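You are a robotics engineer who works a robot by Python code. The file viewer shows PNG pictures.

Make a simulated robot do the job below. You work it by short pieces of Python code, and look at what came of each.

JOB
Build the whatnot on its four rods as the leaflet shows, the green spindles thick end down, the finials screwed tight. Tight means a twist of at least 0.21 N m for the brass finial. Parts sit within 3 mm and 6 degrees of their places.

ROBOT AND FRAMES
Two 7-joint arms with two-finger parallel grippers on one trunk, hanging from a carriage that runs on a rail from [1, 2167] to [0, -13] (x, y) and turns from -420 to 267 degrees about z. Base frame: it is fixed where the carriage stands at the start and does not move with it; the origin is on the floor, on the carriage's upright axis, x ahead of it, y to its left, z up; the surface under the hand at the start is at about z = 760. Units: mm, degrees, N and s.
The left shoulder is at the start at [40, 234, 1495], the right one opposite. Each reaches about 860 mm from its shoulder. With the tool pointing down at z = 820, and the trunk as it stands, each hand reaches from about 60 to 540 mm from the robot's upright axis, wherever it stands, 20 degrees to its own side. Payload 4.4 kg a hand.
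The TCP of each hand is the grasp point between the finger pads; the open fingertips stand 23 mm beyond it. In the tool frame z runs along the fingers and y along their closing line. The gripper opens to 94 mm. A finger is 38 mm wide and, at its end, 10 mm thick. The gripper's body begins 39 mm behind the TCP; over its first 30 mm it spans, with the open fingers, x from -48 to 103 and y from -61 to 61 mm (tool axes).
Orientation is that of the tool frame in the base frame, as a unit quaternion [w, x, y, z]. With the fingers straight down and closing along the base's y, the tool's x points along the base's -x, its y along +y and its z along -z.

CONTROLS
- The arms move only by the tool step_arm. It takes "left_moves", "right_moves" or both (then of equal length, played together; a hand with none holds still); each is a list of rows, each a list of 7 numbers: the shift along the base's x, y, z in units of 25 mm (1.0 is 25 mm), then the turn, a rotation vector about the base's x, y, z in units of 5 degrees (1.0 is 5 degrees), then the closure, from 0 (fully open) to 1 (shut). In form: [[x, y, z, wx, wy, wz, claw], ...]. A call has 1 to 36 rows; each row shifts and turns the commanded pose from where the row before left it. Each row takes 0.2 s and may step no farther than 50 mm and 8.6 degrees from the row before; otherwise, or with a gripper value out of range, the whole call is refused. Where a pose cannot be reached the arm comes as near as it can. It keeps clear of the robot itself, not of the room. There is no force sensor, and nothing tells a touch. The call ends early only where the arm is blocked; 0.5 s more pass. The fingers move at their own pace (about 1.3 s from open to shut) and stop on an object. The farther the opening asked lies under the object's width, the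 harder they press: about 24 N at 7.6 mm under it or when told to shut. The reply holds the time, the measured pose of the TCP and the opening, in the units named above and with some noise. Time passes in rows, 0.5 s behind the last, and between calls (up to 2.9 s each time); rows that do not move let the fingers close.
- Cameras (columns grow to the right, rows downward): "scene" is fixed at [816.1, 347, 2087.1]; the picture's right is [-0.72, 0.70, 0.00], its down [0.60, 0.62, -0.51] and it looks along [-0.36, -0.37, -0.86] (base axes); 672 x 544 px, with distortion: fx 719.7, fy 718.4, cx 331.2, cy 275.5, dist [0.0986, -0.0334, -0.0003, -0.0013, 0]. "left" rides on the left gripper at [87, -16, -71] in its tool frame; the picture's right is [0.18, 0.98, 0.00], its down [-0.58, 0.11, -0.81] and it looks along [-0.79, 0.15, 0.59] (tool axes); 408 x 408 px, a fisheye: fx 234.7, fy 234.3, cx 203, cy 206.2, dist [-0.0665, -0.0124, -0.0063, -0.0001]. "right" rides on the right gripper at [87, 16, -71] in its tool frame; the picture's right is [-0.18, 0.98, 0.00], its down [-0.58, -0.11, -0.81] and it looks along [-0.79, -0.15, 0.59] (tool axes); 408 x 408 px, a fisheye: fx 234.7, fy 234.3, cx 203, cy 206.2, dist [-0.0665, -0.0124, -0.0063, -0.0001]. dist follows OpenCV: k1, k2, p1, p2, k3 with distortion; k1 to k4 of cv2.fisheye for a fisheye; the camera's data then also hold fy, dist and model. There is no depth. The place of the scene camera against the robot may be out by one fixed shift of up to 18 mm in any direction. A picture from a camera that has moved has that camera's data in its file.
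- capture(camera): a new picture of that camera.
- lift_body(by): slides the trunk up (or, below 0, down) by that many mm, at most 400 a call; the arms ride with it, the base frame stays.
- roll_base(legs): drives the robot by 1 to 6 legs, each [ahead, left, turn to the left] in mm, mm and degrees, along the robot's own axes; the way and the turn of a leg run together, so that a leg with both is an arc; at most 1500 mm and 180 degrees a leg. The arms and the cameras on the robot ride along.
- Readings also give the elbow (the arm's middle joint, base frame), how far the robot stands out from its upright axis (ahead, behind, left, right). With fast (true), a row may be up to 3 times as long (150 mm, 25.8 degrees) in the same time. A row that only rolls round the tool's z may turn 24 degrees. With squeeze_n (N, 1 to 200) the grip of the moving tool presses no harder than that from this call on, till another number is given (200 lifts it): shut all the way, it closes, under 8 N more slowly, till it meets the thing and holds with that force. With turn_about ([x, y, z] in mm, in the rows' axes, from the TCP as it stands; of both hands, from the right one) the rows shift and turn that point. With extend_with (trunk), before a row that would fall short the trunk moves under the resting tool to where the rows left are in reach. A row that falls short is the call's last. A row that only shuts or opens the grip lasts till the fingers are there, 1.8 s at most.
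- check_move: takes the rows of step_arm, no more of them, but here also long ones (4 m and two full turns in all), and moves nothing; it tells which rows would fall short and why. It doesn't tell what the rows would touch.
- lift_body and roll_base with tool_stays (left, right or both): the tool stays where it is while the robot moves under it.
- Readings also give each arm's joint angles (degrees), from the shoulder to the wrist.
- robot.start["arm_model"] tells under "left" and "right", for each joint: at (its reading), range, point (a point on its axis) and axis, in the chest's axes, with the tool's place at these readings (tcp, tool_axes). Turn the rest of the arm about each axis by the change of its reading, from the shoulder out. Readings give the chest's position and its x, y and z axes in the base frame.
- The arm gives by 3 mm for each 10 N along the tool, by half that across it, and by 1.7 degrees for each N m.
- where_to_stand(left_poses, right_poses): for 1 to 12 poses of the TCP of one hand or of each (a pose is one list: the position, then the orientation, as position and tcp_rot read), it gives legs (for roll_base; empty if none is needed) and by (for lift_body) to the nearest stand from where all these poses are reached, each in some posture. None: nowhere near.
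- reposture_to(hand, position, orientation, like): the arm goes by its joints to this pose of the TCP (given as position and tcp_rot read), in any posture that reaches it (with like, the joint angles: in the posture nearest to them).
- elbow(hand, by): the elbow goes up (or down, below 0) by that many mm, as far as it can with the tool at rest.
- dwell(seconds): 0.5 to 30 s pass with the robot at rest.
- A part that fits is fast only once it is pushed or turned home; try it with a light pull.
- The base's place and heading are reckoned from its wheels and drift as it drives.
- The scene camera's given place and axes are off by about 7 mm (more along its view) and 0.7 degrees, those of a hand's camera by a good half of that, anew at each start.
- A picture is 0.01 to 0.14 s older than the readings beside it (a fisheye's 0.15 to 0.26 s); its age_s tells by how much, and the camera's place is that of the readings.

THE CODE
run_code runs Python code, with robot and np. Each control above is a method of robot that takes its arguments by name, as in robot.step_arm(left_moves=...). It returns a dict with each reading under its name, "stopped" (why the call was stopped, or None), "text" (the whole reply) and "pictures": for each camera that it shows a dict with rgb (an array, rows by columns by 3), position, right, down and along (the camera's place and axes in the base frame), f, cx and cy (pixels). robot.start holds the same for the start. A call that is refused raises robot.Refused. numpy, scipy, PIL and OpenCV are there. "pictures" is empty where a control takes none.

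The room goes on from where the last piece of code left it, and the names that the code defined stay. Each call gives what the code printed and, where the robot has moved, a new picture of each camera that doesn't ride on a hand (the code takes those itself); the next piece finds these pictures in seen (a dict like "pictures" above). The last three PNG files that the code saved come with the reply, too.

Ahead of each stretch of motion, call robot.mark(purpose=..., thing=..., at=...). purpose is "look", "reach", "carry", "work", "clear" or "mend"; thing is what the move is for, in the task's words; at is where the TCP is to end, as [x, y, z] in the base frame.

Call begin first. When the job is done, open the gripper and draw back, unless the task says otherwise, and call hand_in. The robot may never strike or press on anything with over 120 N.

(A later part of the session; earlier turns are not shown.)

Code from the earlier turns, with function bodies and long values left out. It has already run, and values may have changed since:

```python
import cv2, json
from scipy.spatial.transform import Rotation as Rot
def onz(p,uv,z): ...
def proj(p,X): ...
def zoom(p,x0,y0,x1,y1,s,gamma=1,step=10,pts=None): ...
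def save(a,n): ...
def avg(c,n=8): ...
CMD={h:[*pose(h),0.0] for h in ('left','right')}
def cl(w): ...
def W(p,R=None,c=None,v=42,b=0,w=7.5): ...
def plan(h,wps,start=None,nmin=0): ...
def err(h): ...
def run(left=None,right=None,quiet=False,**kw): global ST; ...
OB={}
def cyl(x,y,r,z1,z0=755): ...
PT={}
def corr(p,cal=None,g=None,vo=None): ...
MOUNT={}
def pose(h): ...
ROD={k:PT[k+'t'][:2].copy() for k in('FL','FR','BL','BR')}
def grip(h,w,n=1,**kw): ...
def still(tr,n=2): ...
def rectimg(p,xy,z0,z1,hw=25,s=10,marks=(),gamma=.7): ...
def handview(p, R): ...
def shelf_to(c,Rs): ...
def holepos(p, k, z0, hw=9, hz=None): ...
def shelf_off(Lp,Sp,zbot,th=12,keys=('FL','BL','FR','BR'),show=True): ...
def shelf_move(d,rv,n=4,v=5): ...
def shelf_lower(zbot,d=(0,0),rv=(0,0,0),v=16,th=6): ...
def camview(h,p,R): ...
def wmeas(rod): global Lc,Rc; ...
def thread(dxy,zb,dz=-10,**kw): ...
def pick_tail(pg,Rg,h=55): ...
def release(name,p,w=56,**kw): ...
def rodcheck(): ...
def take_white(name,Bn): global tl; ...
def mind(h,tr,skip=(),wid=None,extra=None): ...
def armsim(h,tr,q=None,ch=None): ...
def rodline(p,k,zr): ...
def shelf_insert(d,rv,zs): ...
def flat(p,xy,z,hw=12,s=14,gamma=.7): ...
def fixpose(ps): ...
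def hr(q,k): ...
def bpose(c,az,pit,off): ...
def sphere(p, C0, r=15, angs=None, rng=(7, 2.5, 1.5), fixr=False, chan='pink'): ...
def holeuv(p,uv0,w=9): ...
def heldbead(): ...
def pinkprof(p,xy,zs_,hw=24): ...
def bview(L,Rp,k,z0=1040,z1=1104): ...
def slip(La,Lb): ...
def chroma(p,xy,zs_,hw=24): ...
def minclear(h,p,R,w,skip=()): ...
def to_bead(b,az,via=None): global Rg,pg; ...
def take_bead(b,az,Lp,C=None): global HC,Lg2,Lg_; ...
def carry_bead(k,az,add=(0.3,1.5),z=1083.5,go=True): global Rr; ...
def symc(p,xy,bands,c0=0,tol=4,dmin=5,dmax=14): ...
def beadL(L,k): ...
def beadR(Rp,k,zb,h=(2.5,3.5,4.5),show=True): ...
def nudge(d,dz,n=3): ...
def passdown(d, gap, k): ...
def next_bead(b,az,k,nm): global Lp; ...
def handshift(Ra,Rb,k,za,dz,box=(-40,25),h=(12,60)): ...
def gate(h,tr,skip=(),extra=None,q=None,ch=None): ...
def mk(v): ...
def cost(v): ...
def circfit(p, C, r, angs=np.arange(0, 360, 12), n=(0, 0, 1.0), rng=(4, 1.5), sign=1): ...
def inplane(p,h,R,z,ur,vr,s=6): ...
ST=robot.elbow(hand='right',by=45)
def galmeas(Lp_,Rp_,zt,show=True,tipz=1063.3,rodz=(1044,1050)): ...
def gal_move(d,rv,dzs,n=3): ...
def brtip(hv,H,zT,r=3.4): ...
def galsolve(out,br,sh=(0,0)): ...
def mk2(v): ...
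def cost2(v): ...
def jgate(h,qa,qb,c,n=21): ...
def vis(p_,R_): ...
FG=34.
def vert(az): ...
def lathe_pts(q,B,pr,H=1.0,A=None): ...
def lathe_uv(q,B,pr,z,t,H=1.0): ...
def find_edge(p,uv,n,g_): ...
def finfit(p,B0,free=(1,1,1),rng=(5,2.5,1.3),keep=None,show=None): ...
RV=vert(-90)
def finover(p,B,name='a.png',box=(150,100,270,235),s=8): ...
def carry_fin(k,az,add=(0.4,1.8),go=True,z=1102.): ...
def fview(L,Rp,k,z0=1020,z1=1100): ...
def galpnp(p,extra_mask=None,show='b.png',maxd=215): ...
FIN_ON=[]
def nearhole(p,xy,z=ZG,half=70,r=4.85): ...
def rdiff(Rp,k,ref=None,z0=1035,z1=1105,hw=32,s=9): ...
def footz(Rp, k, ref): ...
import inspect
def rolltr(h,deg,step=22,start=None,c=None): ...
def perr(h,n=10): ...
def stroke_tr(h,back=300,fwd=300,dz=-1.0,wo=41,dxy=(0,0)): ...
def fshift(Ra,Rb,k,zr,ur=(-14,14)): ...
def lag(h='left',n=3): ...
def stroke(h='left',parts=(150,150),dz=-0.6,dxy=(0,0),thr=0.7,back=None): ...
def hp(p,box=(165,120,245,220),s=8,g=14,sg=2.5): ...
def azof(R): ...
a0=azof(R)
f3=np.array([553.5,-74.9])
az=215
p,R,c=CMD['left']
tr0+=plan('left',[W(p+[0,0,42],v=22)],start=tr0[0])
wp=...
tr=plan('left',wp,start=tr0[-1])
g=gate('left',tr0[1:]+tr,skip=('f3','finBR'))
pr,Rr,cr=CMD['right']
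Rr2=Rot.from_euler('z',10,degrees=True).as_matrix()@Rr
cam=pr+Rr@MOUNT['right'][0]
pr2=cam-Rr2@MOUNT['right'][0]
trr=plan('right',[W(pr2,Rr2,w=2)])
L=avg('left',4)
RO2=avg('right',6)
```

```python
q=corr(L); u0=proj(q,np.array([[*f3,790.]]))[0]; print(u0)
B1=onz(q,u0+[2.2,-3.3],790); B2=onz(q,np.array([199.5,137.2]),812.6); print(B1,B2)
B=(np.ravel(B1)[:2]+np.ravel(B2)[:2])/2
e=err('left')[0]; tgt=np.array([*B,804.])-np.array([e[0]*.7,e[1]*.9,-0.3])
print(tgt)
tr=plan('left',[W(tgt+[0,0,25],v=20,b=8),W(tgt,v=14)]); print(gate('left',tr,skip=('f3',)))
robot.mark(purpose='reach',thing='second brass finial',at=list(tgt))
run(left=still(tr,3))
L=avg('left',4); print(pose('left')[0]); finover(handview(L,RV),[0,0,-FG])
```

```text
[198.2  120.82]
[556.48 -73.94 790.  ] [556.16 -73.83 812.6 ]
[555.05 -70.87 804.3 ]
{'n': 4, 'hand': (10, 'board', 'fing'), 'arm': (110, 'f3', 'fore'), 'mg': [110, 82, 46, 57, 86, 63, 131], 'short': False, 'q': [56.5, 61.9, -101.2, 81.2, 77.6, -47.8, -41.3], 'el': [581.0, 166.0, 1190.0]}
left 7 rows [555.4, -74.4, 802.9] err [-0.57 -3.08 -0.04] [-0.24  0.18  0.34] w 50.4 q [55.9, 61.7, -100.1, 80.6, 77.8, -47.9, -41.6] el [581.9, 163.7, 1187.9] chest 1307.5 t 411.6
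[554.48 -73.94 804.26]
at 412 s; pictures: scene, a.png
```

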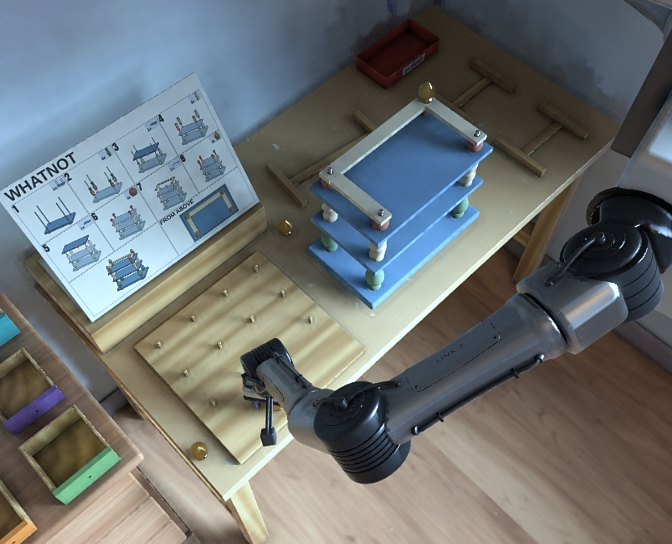

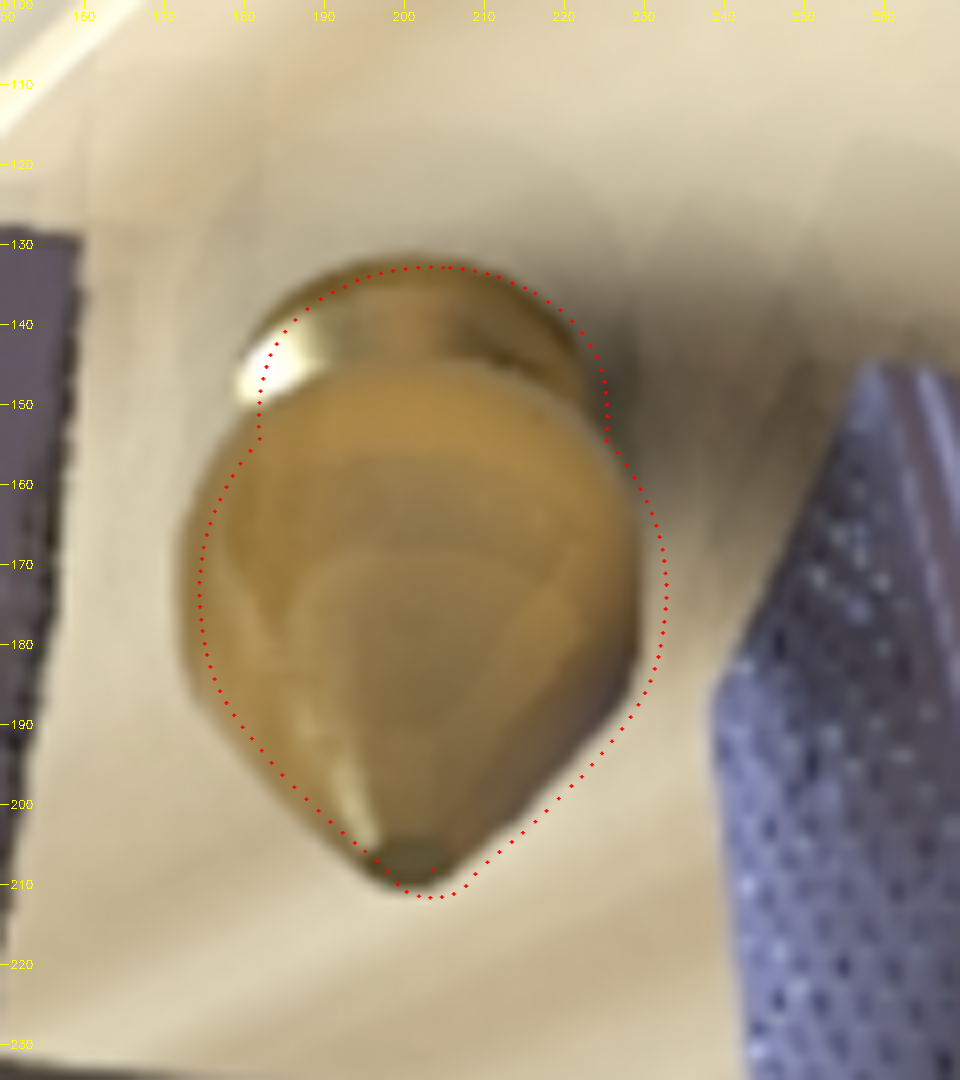

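```python
p,R,c=CMD['left']; d=R@np.array([0.5,-1.4,0])*0.8; print(d)
run(left=[(p+d,R,cl(40)),(p+d,R,cl(40)),(p+d,R,cl(10))])
L=avg('left',4); print(pose('left')[0]); finover(handview(L,RV),[0,0,-FG])
OB.pop('f3',None)
save(np.hstack([rectimg(RO2,ROD['FR'],1020,1110,hw=30,s=9)]),'i.png')
for az in (-25,-15,-5): 
    tr=carry_fin('FR',az,go=False)
```

```text
[-0.31  1.15 -0.  ]
left 3 rows [555.8, -72.0, 803.5] err [ 0.49 -2.36 -1.35] [-0.3   0.11  0.4 ] w 31.0 q [55.8, 61.9, -100.1, 80.9, 77.6, -47.8, -41.4] el [580.2, 165.9, 1187.5] chest 1307.5 t 412.5
[555.23 -72.08 802.95]
{'n': 20, 'hand': (15, 'galR', 'part'), 'arm': (121, 'FL', 'elb'), 'mg': [88, 26, 48, 20, 79, 19, 14], 'short': False, 'q': [79.8, 3.3, -87.8, 108.7, 80.8, -94.7, 157.7], 'el': [306.0, -101.0, 1242.0]}
clear: {('FR', 'part'): (8.6, 20)}
False
{'n': 21, 'hand': (15, 'galR', 'part'), 'arm': (119, 'FL', 'elb'), 'mg': [88, 26, 48, 20, 79, 19, 4], 'short': False, 'q': [79.5, 3.3, -87.6, 108.7, 80.6, -95.0, 167.6], 'el': [306.0, -101.0, 1240.0]}
clear: {('FR', 'part'): (8.6, 22)}
False
{'n': 22, 'hand': (15, 'galR', 'part'), 'arm': (29, 'galL', 'elb'), 'mg': [89, 24, 48, 20, 79, 2, 2], 'short': True, 'q': [62.4, 0.6, -72.0, 107.9, 67.2, -113.0, 170.0], 'el': [283.0, -72.0, 1143.0]}
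clear: {('FR', 'part'): (8.5, 22)}
True
at 413 s; pictures: scene, a.png, i.png
```

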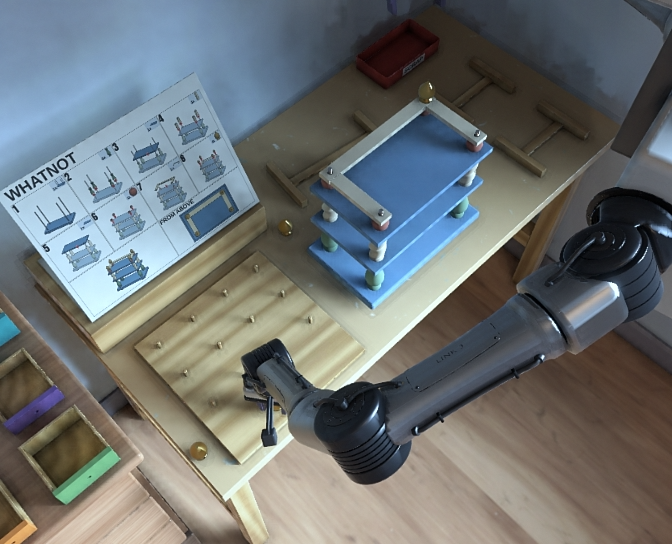

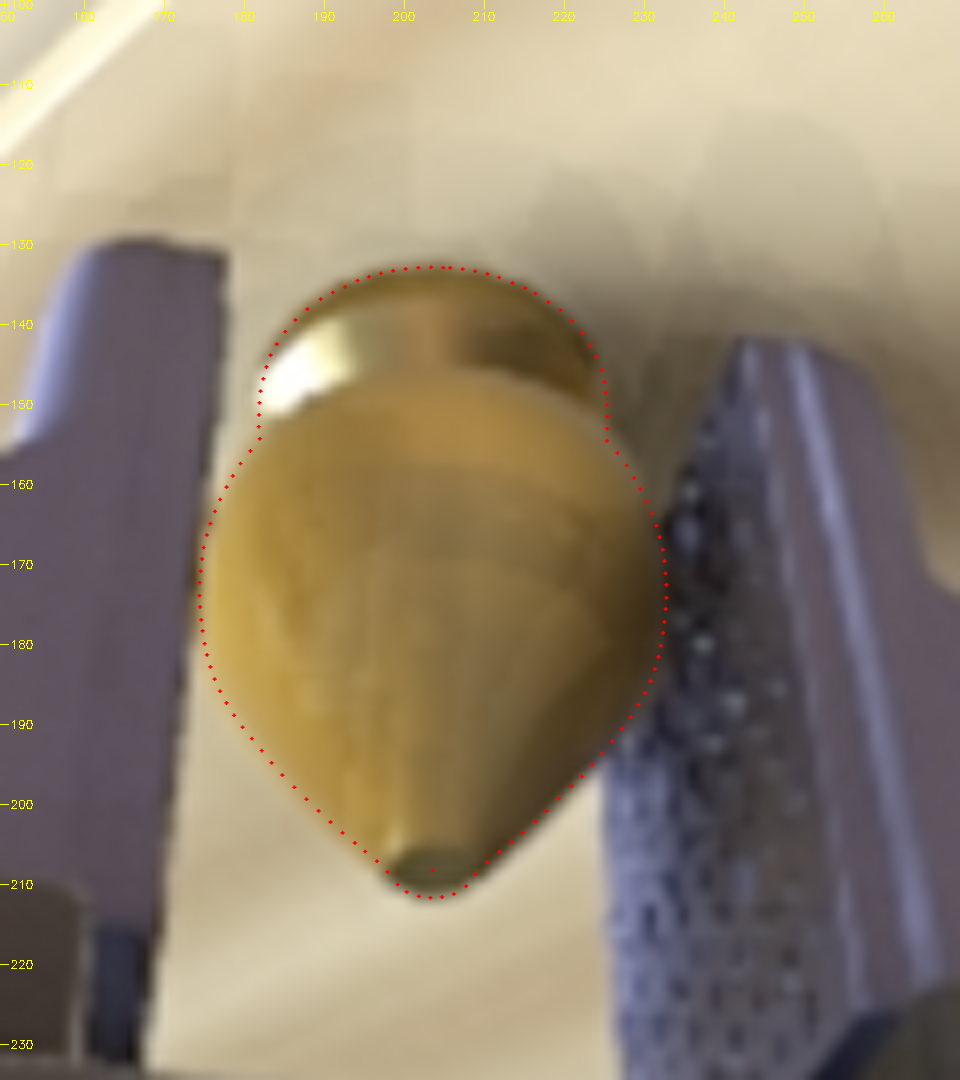

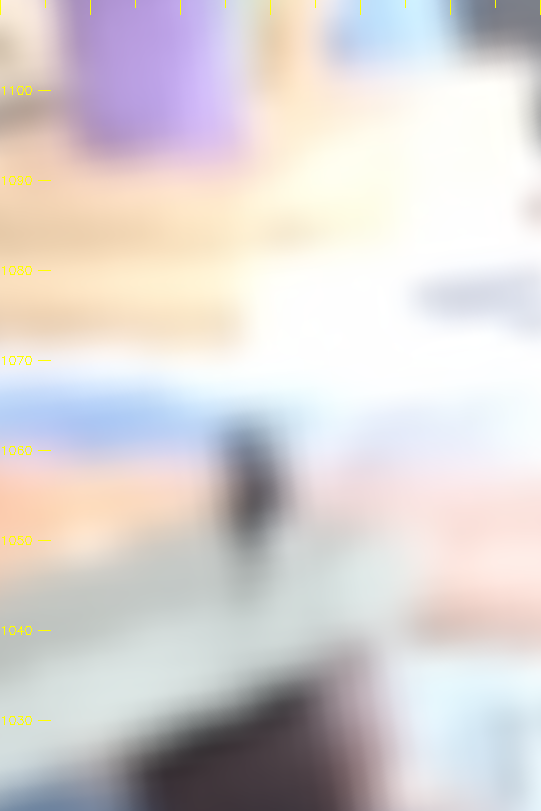

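```python
carry_fin('FR',-32,add=(0.4,2.6))
L=avg('left',4); Rp=avg('right',6); print(pose('left')[0],ROD['FR'])
fview(L,Rp,'FR',1020,1100)
finover(handview(L,RV),[0,0,-FG])
```

```text
{'n': 19, 'hand': (15, 'galR', 'part'), 'arm': (122, 'FL', 'elb'), 'mg': [88, 26, 48, 20, 79, 19, 21], 'short': False, 'q': [80.0, 3.3, -88.0, 108.8, 81.0, -94.5, 150.9], 'el': [306.0, -101.0, 1243.0]}
clear: {('FR', 'part'): (8.0, 20)}
False
left 26 rows [-21.5, -118.6, 1100.4] err [-1.24 -2.62 -0.95] [-0.44 -0.07  0.21] w 30.7 q [81.0, 3.4, -88.9, 108.7, 81.2, -93.5, 151.1] el [304.7, -102.5, 1247.8] chest 1305.7 t 417.8
[ -21.14 -118.26 1101.05] [ -20.3  -118.24]
at 418 s; pictures: scene, i.png, a.png
```

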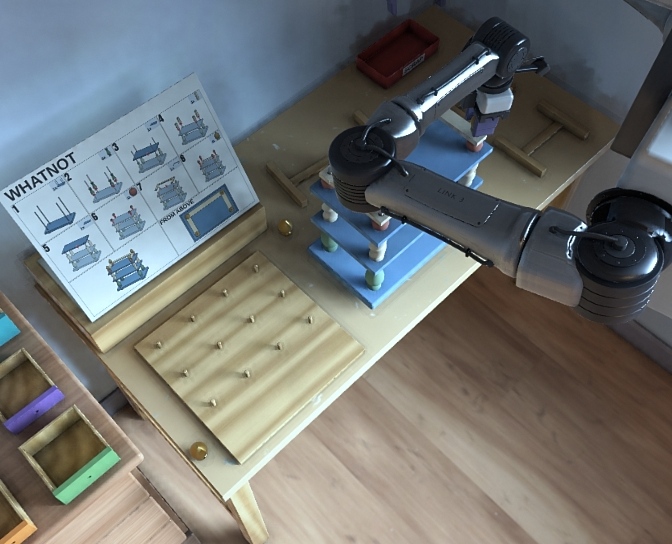

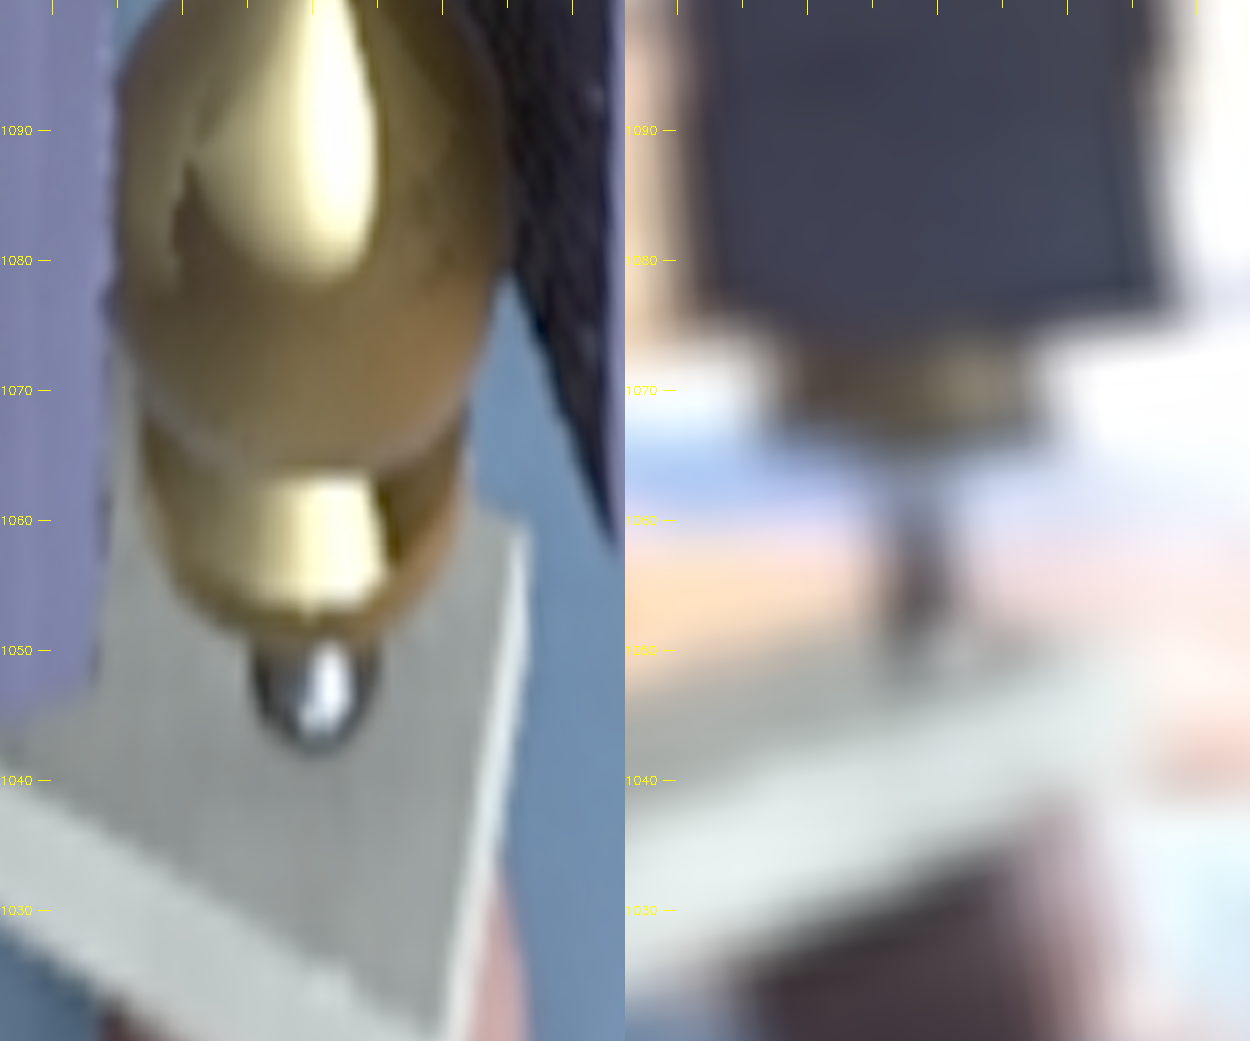

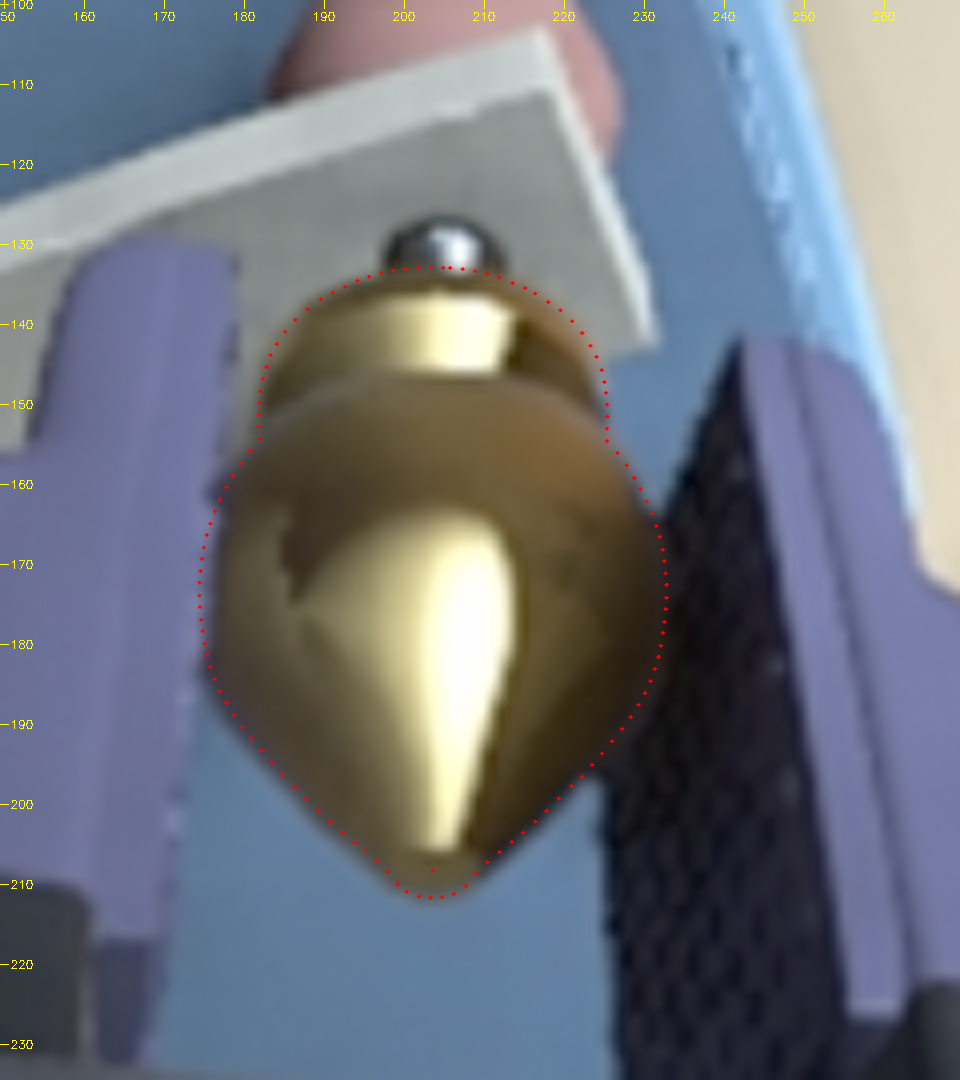

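```python
nudge((0.1,0.7),[0,-2.5,-5.5,-8],2)
e=err('left')[0]; L=avg('left',4); R1=avg('right',4); print(e, footz(R1,'FR',Rp))
if e[2]<0.6:
    nudge((0,0),[-2.5,-5],2)
    L=avg('left',4); R1=avg('right',4); print(err('left'),pose('left')[0])
fview(L,R1,'FR',1020,1100)
finover(handview(L,RV),[0,0,-FG])
```

```text
left 6 rows [-18.9, -117.2, 1097.5] err [ 0.1  -2.72  4.54] [-0.45 -0.06  0.29] w 30.7 q [80.7, 3.4, -89.1, 108.8, 80.9, -93.4, 151.2] el [306.5, -103.9, 1243.6] chest 1305.9 t 419.1
[ 0.1  -2.72  4.54] (np.float64(0.0), np.float64(-2.25), 0.96)
at 419 s; pictures: scene, i.png, a.png
```

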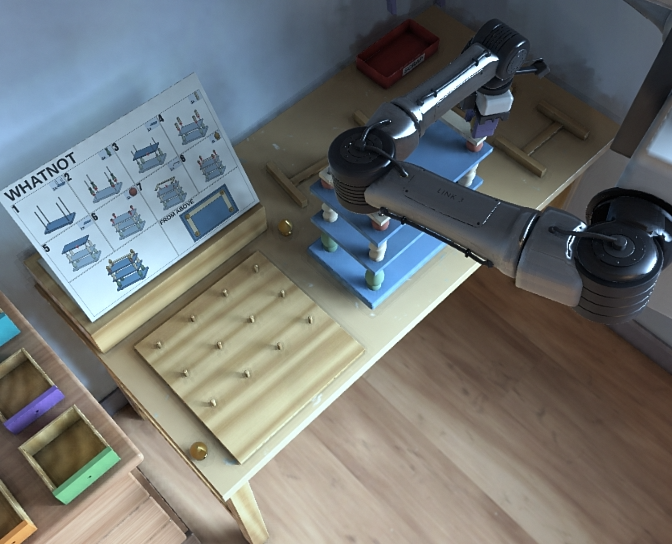

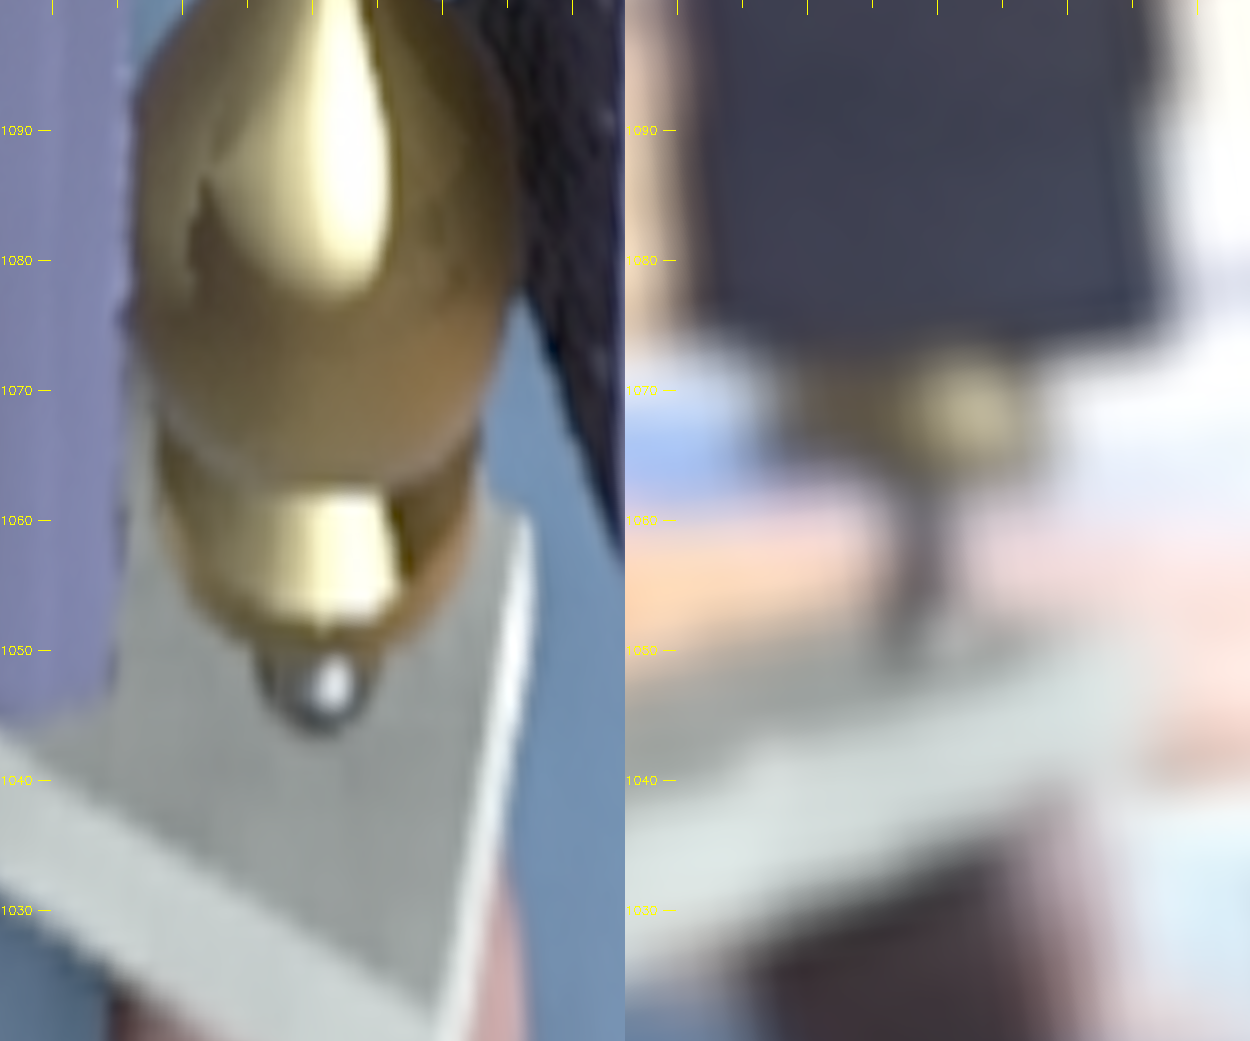

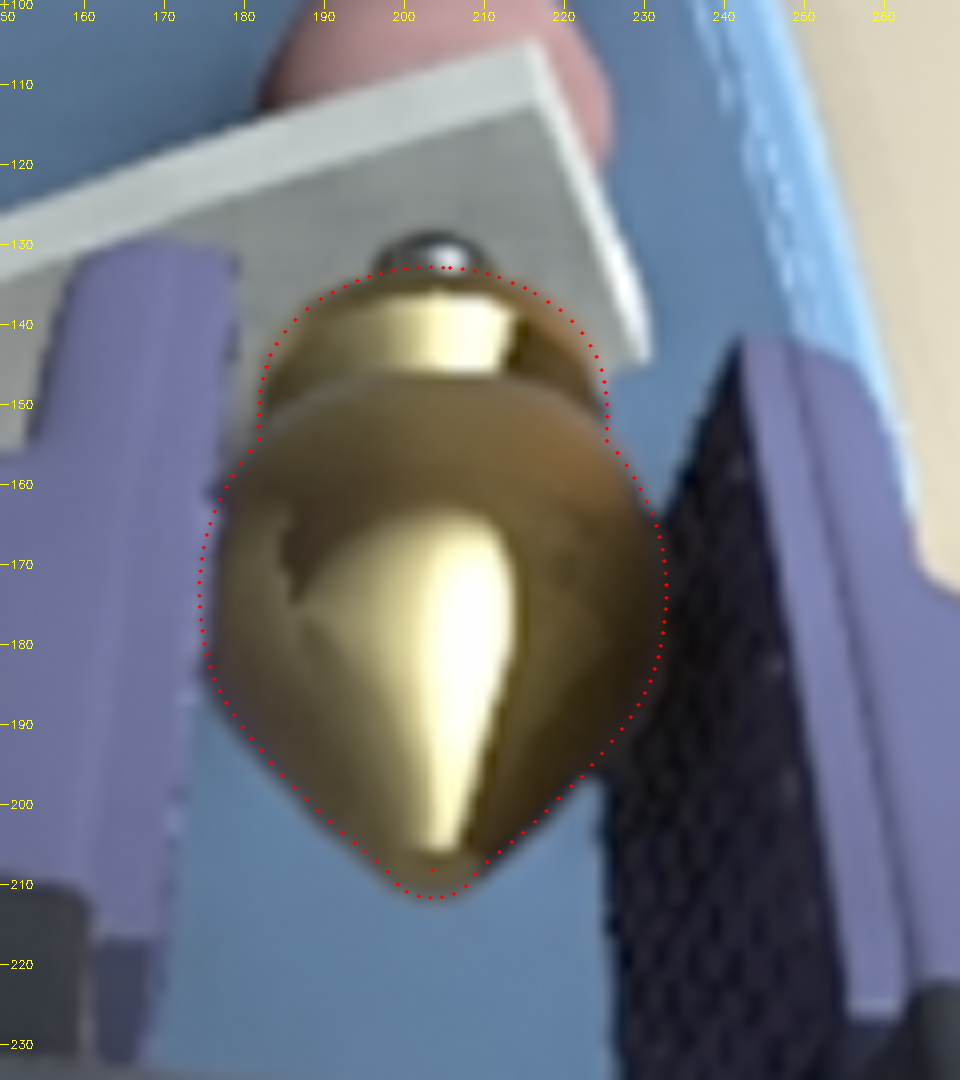

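```python
Lc,Rc=L,R1
robot.mark(purpose='mend',thing='centre the brass finial on the front right rod',at=[-20.9,-114.3,1100.5])
p,R,c=CMD['left']; d=np.array([-1.0,0.62,0])
run(left=still([(p+[0,0,3.5],R,c),(p+[0,0,6.7],R,c),(p+d+[0,0,6.7],R,c)],3))
L=avg('left',4); R2=avg('right',6); print(pose('left')[0],footz(R2,'FR',Rc))
fview(L,R2,'FR',1030,1090)
finover(handview(L,RV),[0,0,-FG],box=(170,105,240,160),s=14)
```

```text
left 6 rows [-21.3, -116.4, 1099.2] err [-0.54 -3.02 -0.62] [-0.47 -0.08  0.18] w 30.7 q [81.6, 3.1, -89.4, 108.8, 81.7, -92.9, 151.5] el [306.6, -104.6, 1249.7] chest 1304.1 t 420.4
[ -21.34 -117.34 1100.08] (np.float64(1.75), np.float64(1.75), 0.95)
at 420 s; pictures: scene, i.png, a.png
```

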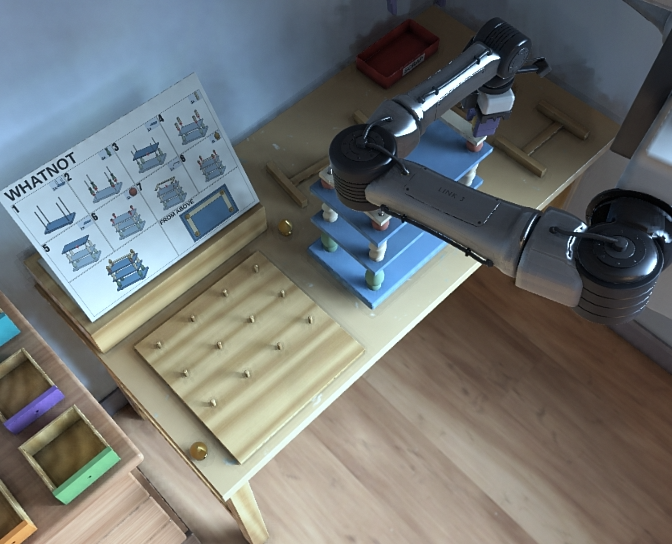

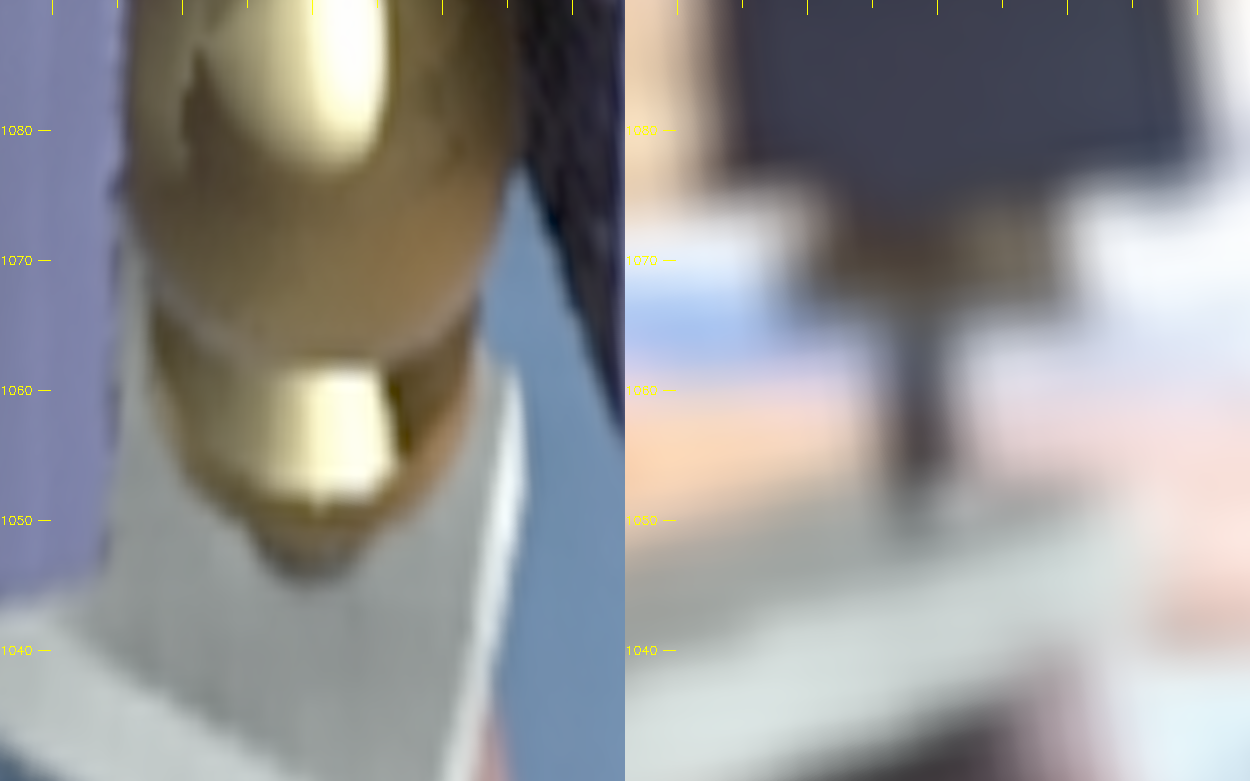

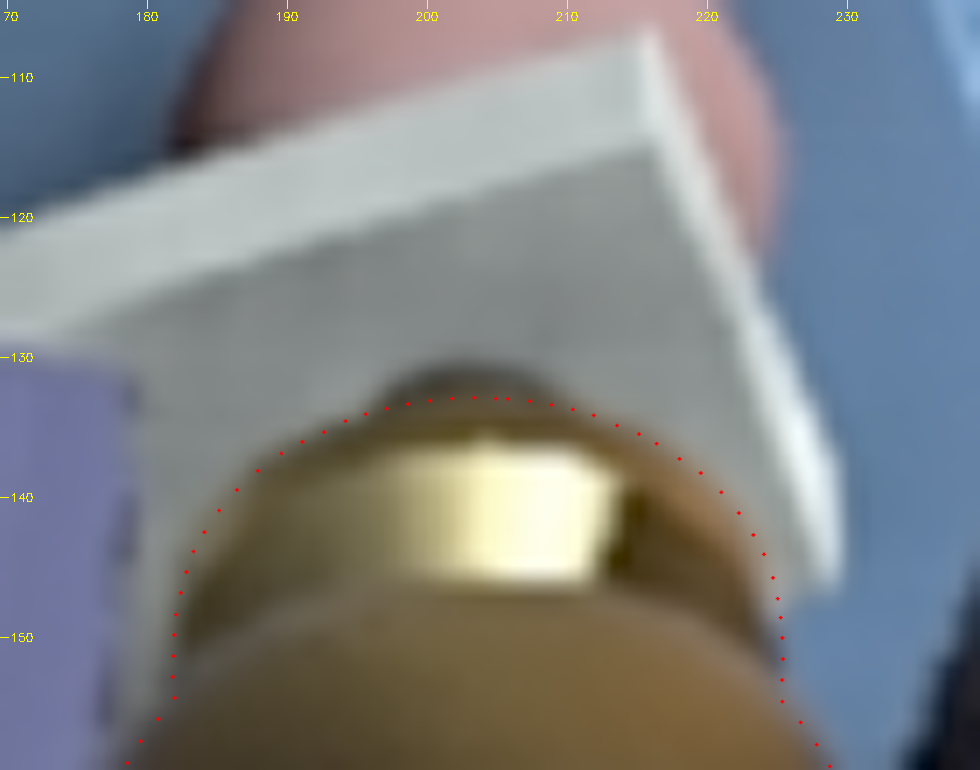

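```python
robot.mark(purpose='carry',thing='brass finial to the front right rod',at=[-20.9,-114.3,1089])
nudge((0.15,-0.15),[-2.2,-4.5],2)
e=err('left')[0]; R3=avg('right',4); print(e, footz(R3,'FR',R2))
if e[2]<0.6:
    nudge((0,0),[-2.5,-5,-7],2)
    print(err('left'),pose('left')[0])
L=avg('left',4); R3=avg('right',4)
fview(L,R3,'FR',1030,1090)
finover(handview(L,RV),[0,0,-FG])
```

```text
left 4 rows [-20.3, -117.4, 1094.7] err [-0.94 -3.23 -1.06] [-0.45 -0.06  0.13] w 30.7 q [81.2, 3.3, -89.8, 108.6, 81.1, -92.6, 151.3] el [305.0, -103.4, 1246.8] chest 1304.1 t 421.3
[-0.94 -3.23 -1.06] (np.float64(-0.5), np.float64(-5.5), 0.95)
left 5 rows [-20.7, -118.0, 1091.1] err [-1.69 -2.01  2.07] [-0.32 -0.13  0.24] w 30.7 q [80.8, 3.3, -90.2, 108.6, 80.7, -92.4, 151.3] el [304.9, -102.4, 1242.3] chest 1304.1 t 422.4
(array([-1.69, -2.01,  2.07]), array([-0.32, -0.13,  0.24])) [ -22.34 -116.47 1091.27]
at 422 s; pictures: scene, i.png, a.png
```

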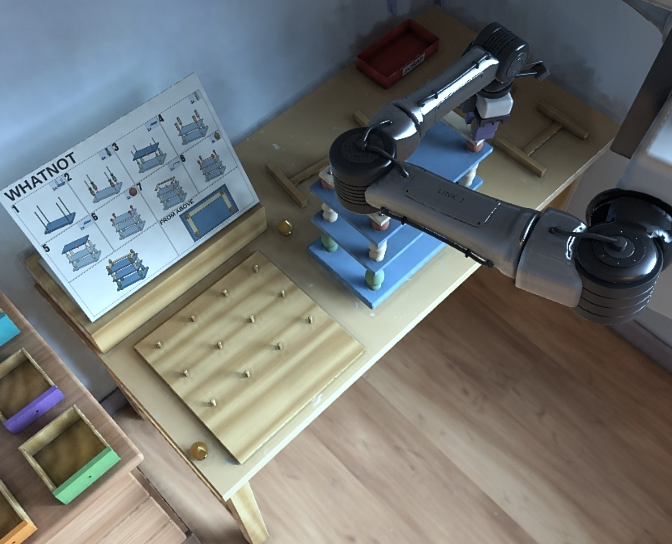

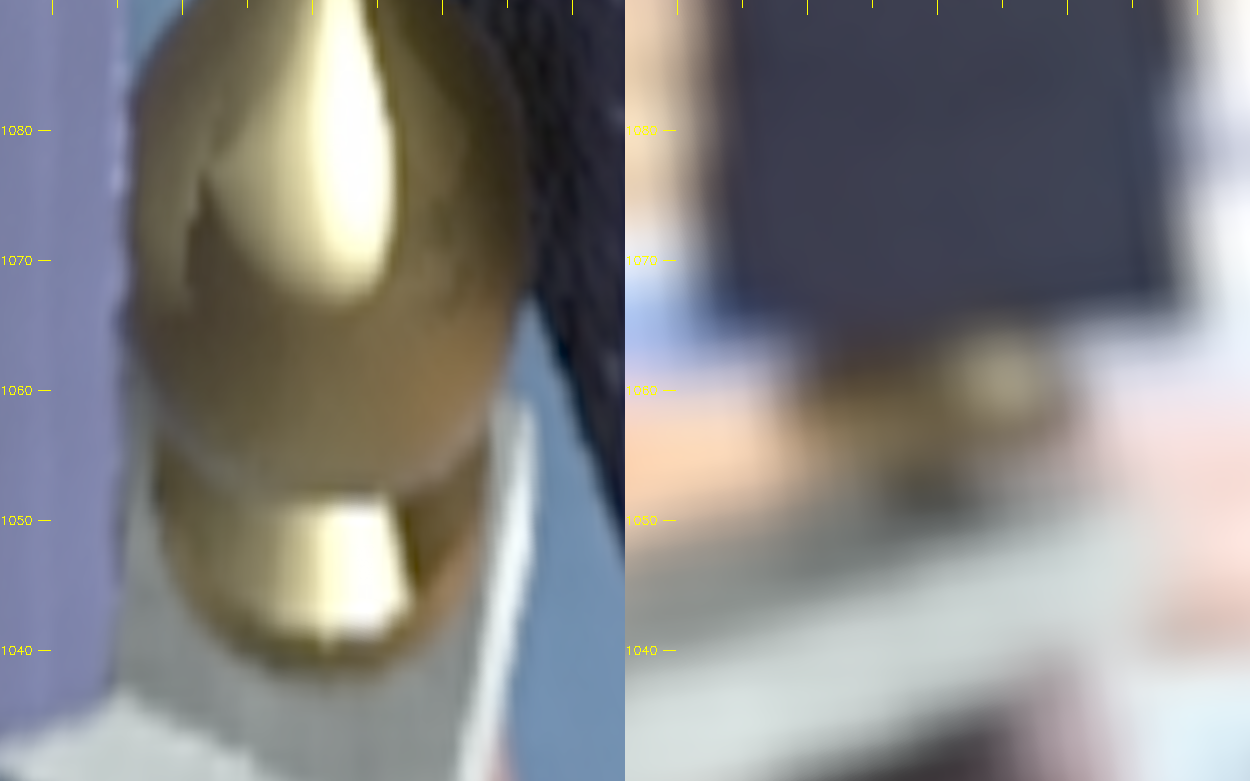

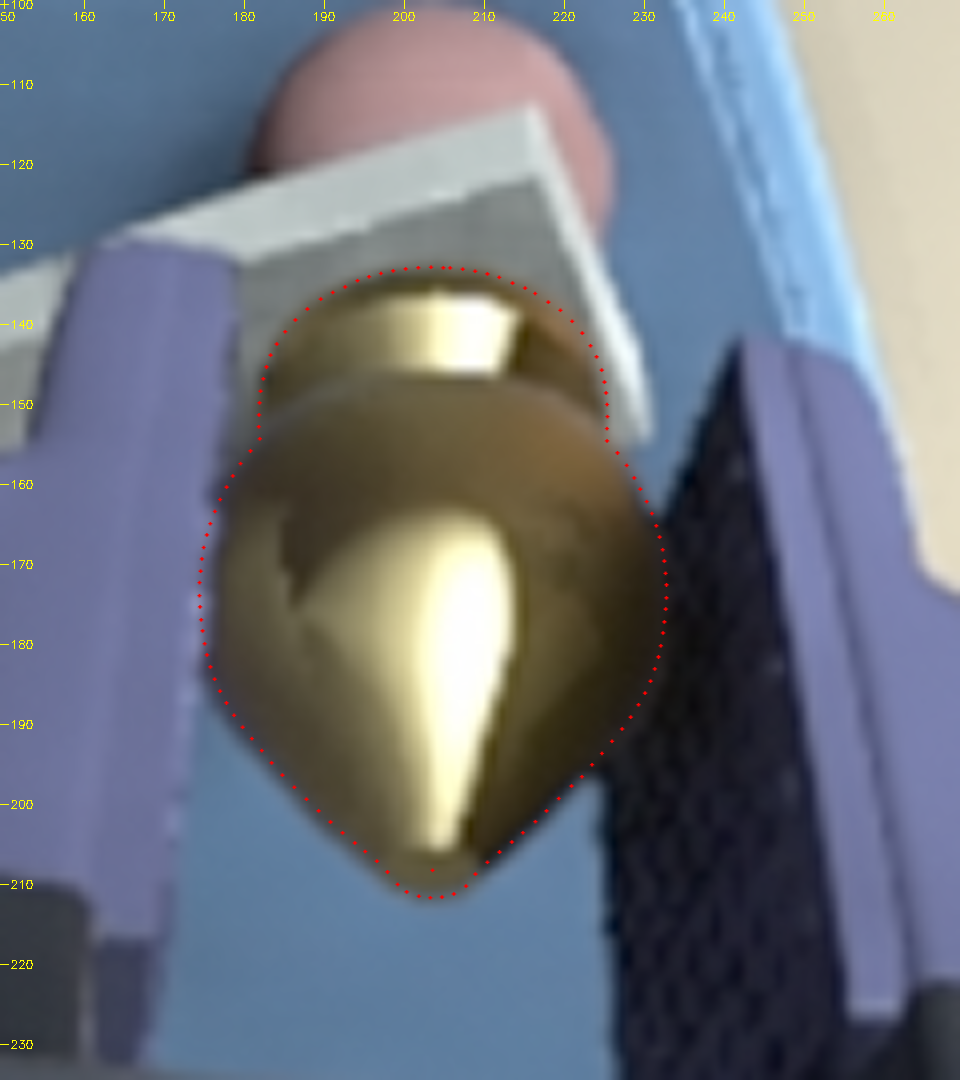

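```python
def spiral(h,deg,axis,dz=0,step=23):
    p,R,c=CMD[h]; tr=rolltr(h,deg,step=step); o=[]; n=len(tr); r0=np.r_[p[:2]-axis,0]
    for i,(_,Ri,ci) in enumerate(tr):
        o.append((np.r_[axis,p[2]+dz*(i+1)/n]+Ri@R.T@r0,Ri,ci))
    return o
AX=np.array([-19.5,-115.1])
robot.mark(purpose='work',thing='screw the brass finial onto the front right rod',at=[*AX,1085])
tr=spiral('left',-305,AX); g=gate('left',tr,skip=('FR',)); print(g); assert g['hand'][0]>7 and not g['short']
try:
    run(left=still(tr,1))
except robot.Refused as ex:
    print('refused',ex)
    tr=rolltr('left',-305,step=23); k=4; tr=tr[:k]+[(np.r_[AX,t[0][2]],t[1],t[2]) for t in tr[k-1:]]
    run(left=still(tr,1))
print(pose('left')[0]); LA=avg('left',4); RA=avg('right',4)
fview(LA,RA,'FR',1030,1100)
```

```text
{'n': 15, 'hand': (13, 'galR', 'fing'), 'arm': (124, 'FL', 'elb'), 'mg': [80, 26, 48, 34, 77, 23, 20], 'short': False, 'q': [90.1, 2.5, -98.8, 109.0, 87.2, -81.7, -152.5], 'el': [303.0, -110.0, 1300.0]}
left 16 rows [-20.1, -117.9, 1090.8] err [-1.28 -2.36  1.35] [ 0.11 -0.12  0.04] w 30.7 q [90.0, 2.5, -98.8, 108.1, 87.4, -81.8, -153.2] el [305.2, -110.0, 1300.8] chest 1304.4 t 426.0
[ -21.95 -118.03 1090.55]
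at 426 s; pictures: scene, i.png
```

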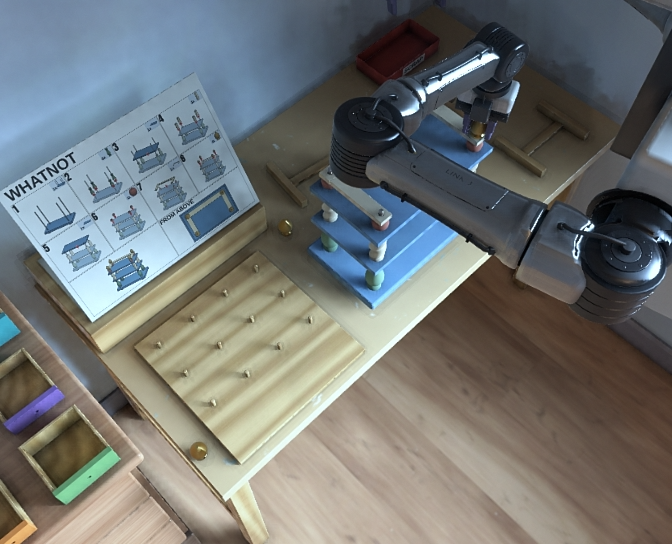

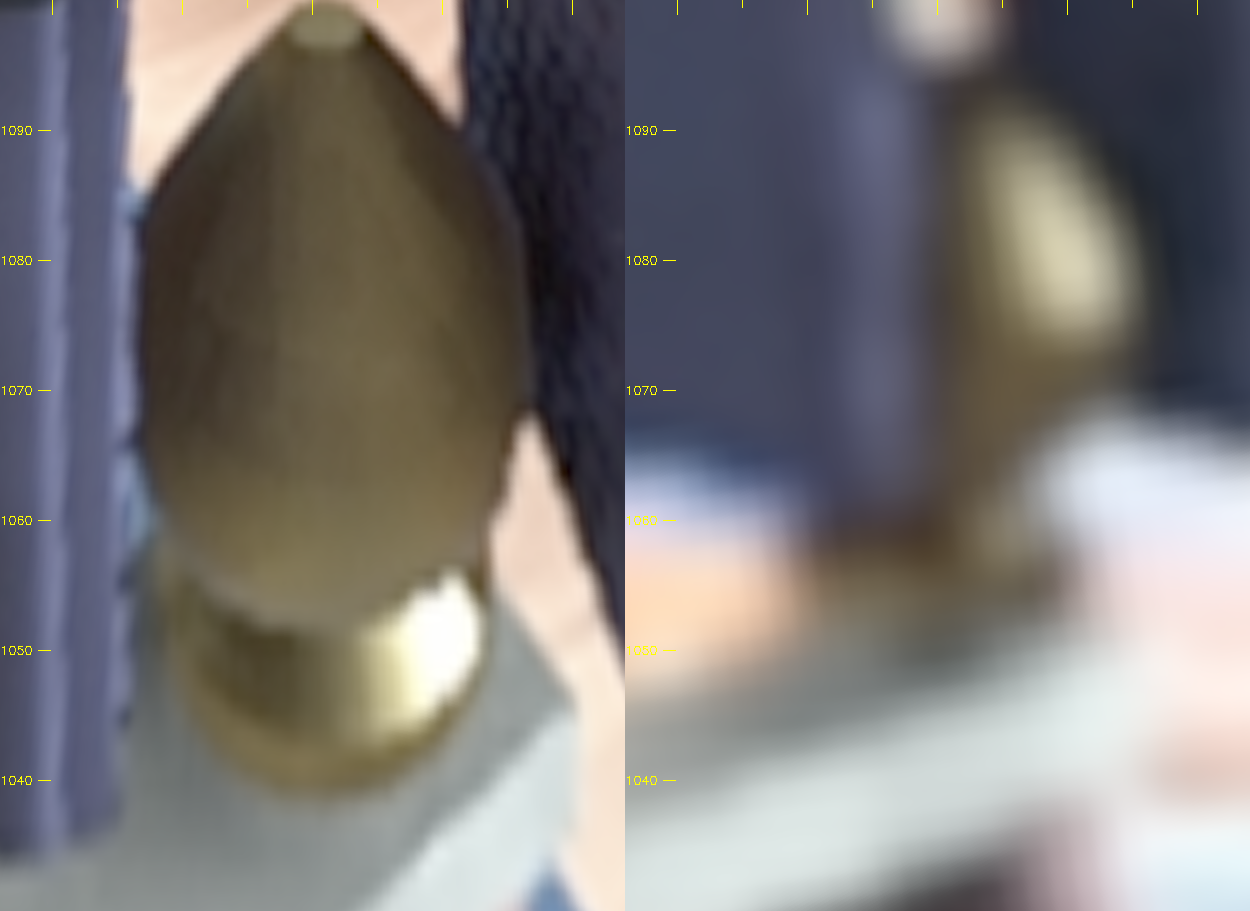

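```python
def stroke2(ax,fwd=305,back=305,dz=None,h='left',n=1,zb=0):
    p,R,c=CMD[h]; dz=-1.5*fwd/360 if dz is None else dz
    tr=[(p,R,cl(41))]; b=rolltr(h,back,start=tr[0],step=23); m=len(b)
    tr+=[(p+(np.r_[ax,p[2]+zb]-p)*(i+1)/m,t[1],t[2]) for i,t in enumerate(b)]
    tr+=[(tr[-1][0],tr[-1][1],cl(10))]; p1=tr[-1][0]; f=rolltr(h,-fwd,start=tr[-1],step=23); m=len(f)
    tr+=[(p1+[0,0,dz*(i+1)/m],t[1],t[2]) for i,t in enumerate(f)]
    return run(**{h:still(tr,n)})
pics=[]
for i in range(3):
    stroke2(AX,zb=0.6 if i==0 else 0,n=2); e=err('left'); pics.append(avg('left',4)); print(pose('left')[0])
    if e[1][2]>0.65: break
save(np.hstack([zoom(x,165,100,245,225,4,.6) for x in [LA]+pics]),'a.png')
RB=avg('right',4); fview(pics[-1],RB,'FR',1030,1100)
```

```text
left 34 rows [-19.6, -117.2, 1087.5] err [ 0.02 -1.94 -1.31] [ 0.05 -0.21 -0.14] w 30.6 q [88.8, 2.8, -99.1, 108.2, 86.0, -81.9, -153.3] el [302.7, -105.4, 1296.6] chest 1312.2 t 434.2
[ -19.48 -117.04 1087.22]
left 34 rows [-18.6, -117.5, 1085.3] err [-0.9  -1.49 -1.69] [ 0.2  -0.23 -0.09] w 30.6 q [87.8, 2.7, -99.1, 107.9, 85.2, -82.1, -153.4] el [303.4, -108.0, 1296.1] chest 1314.6 t 442.5
[ -20.4  -116.59 1085.57]
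left 34 rows [-19.2, -117.3, 1083.5] err [ 0.46 -2.7  -2.61] [ 0.06 -0.09 -0.13] w 31.0 q [88.2, 2.7, -99.8, 108.0, 85.3, -81.3, -153.3] el [301.1, -107.9, 1298.4] chest 1314.9 t 450.9
[ -19.04 -117.8  1083.37]
at 451 s; pictures: scene, a.png, i.png
```

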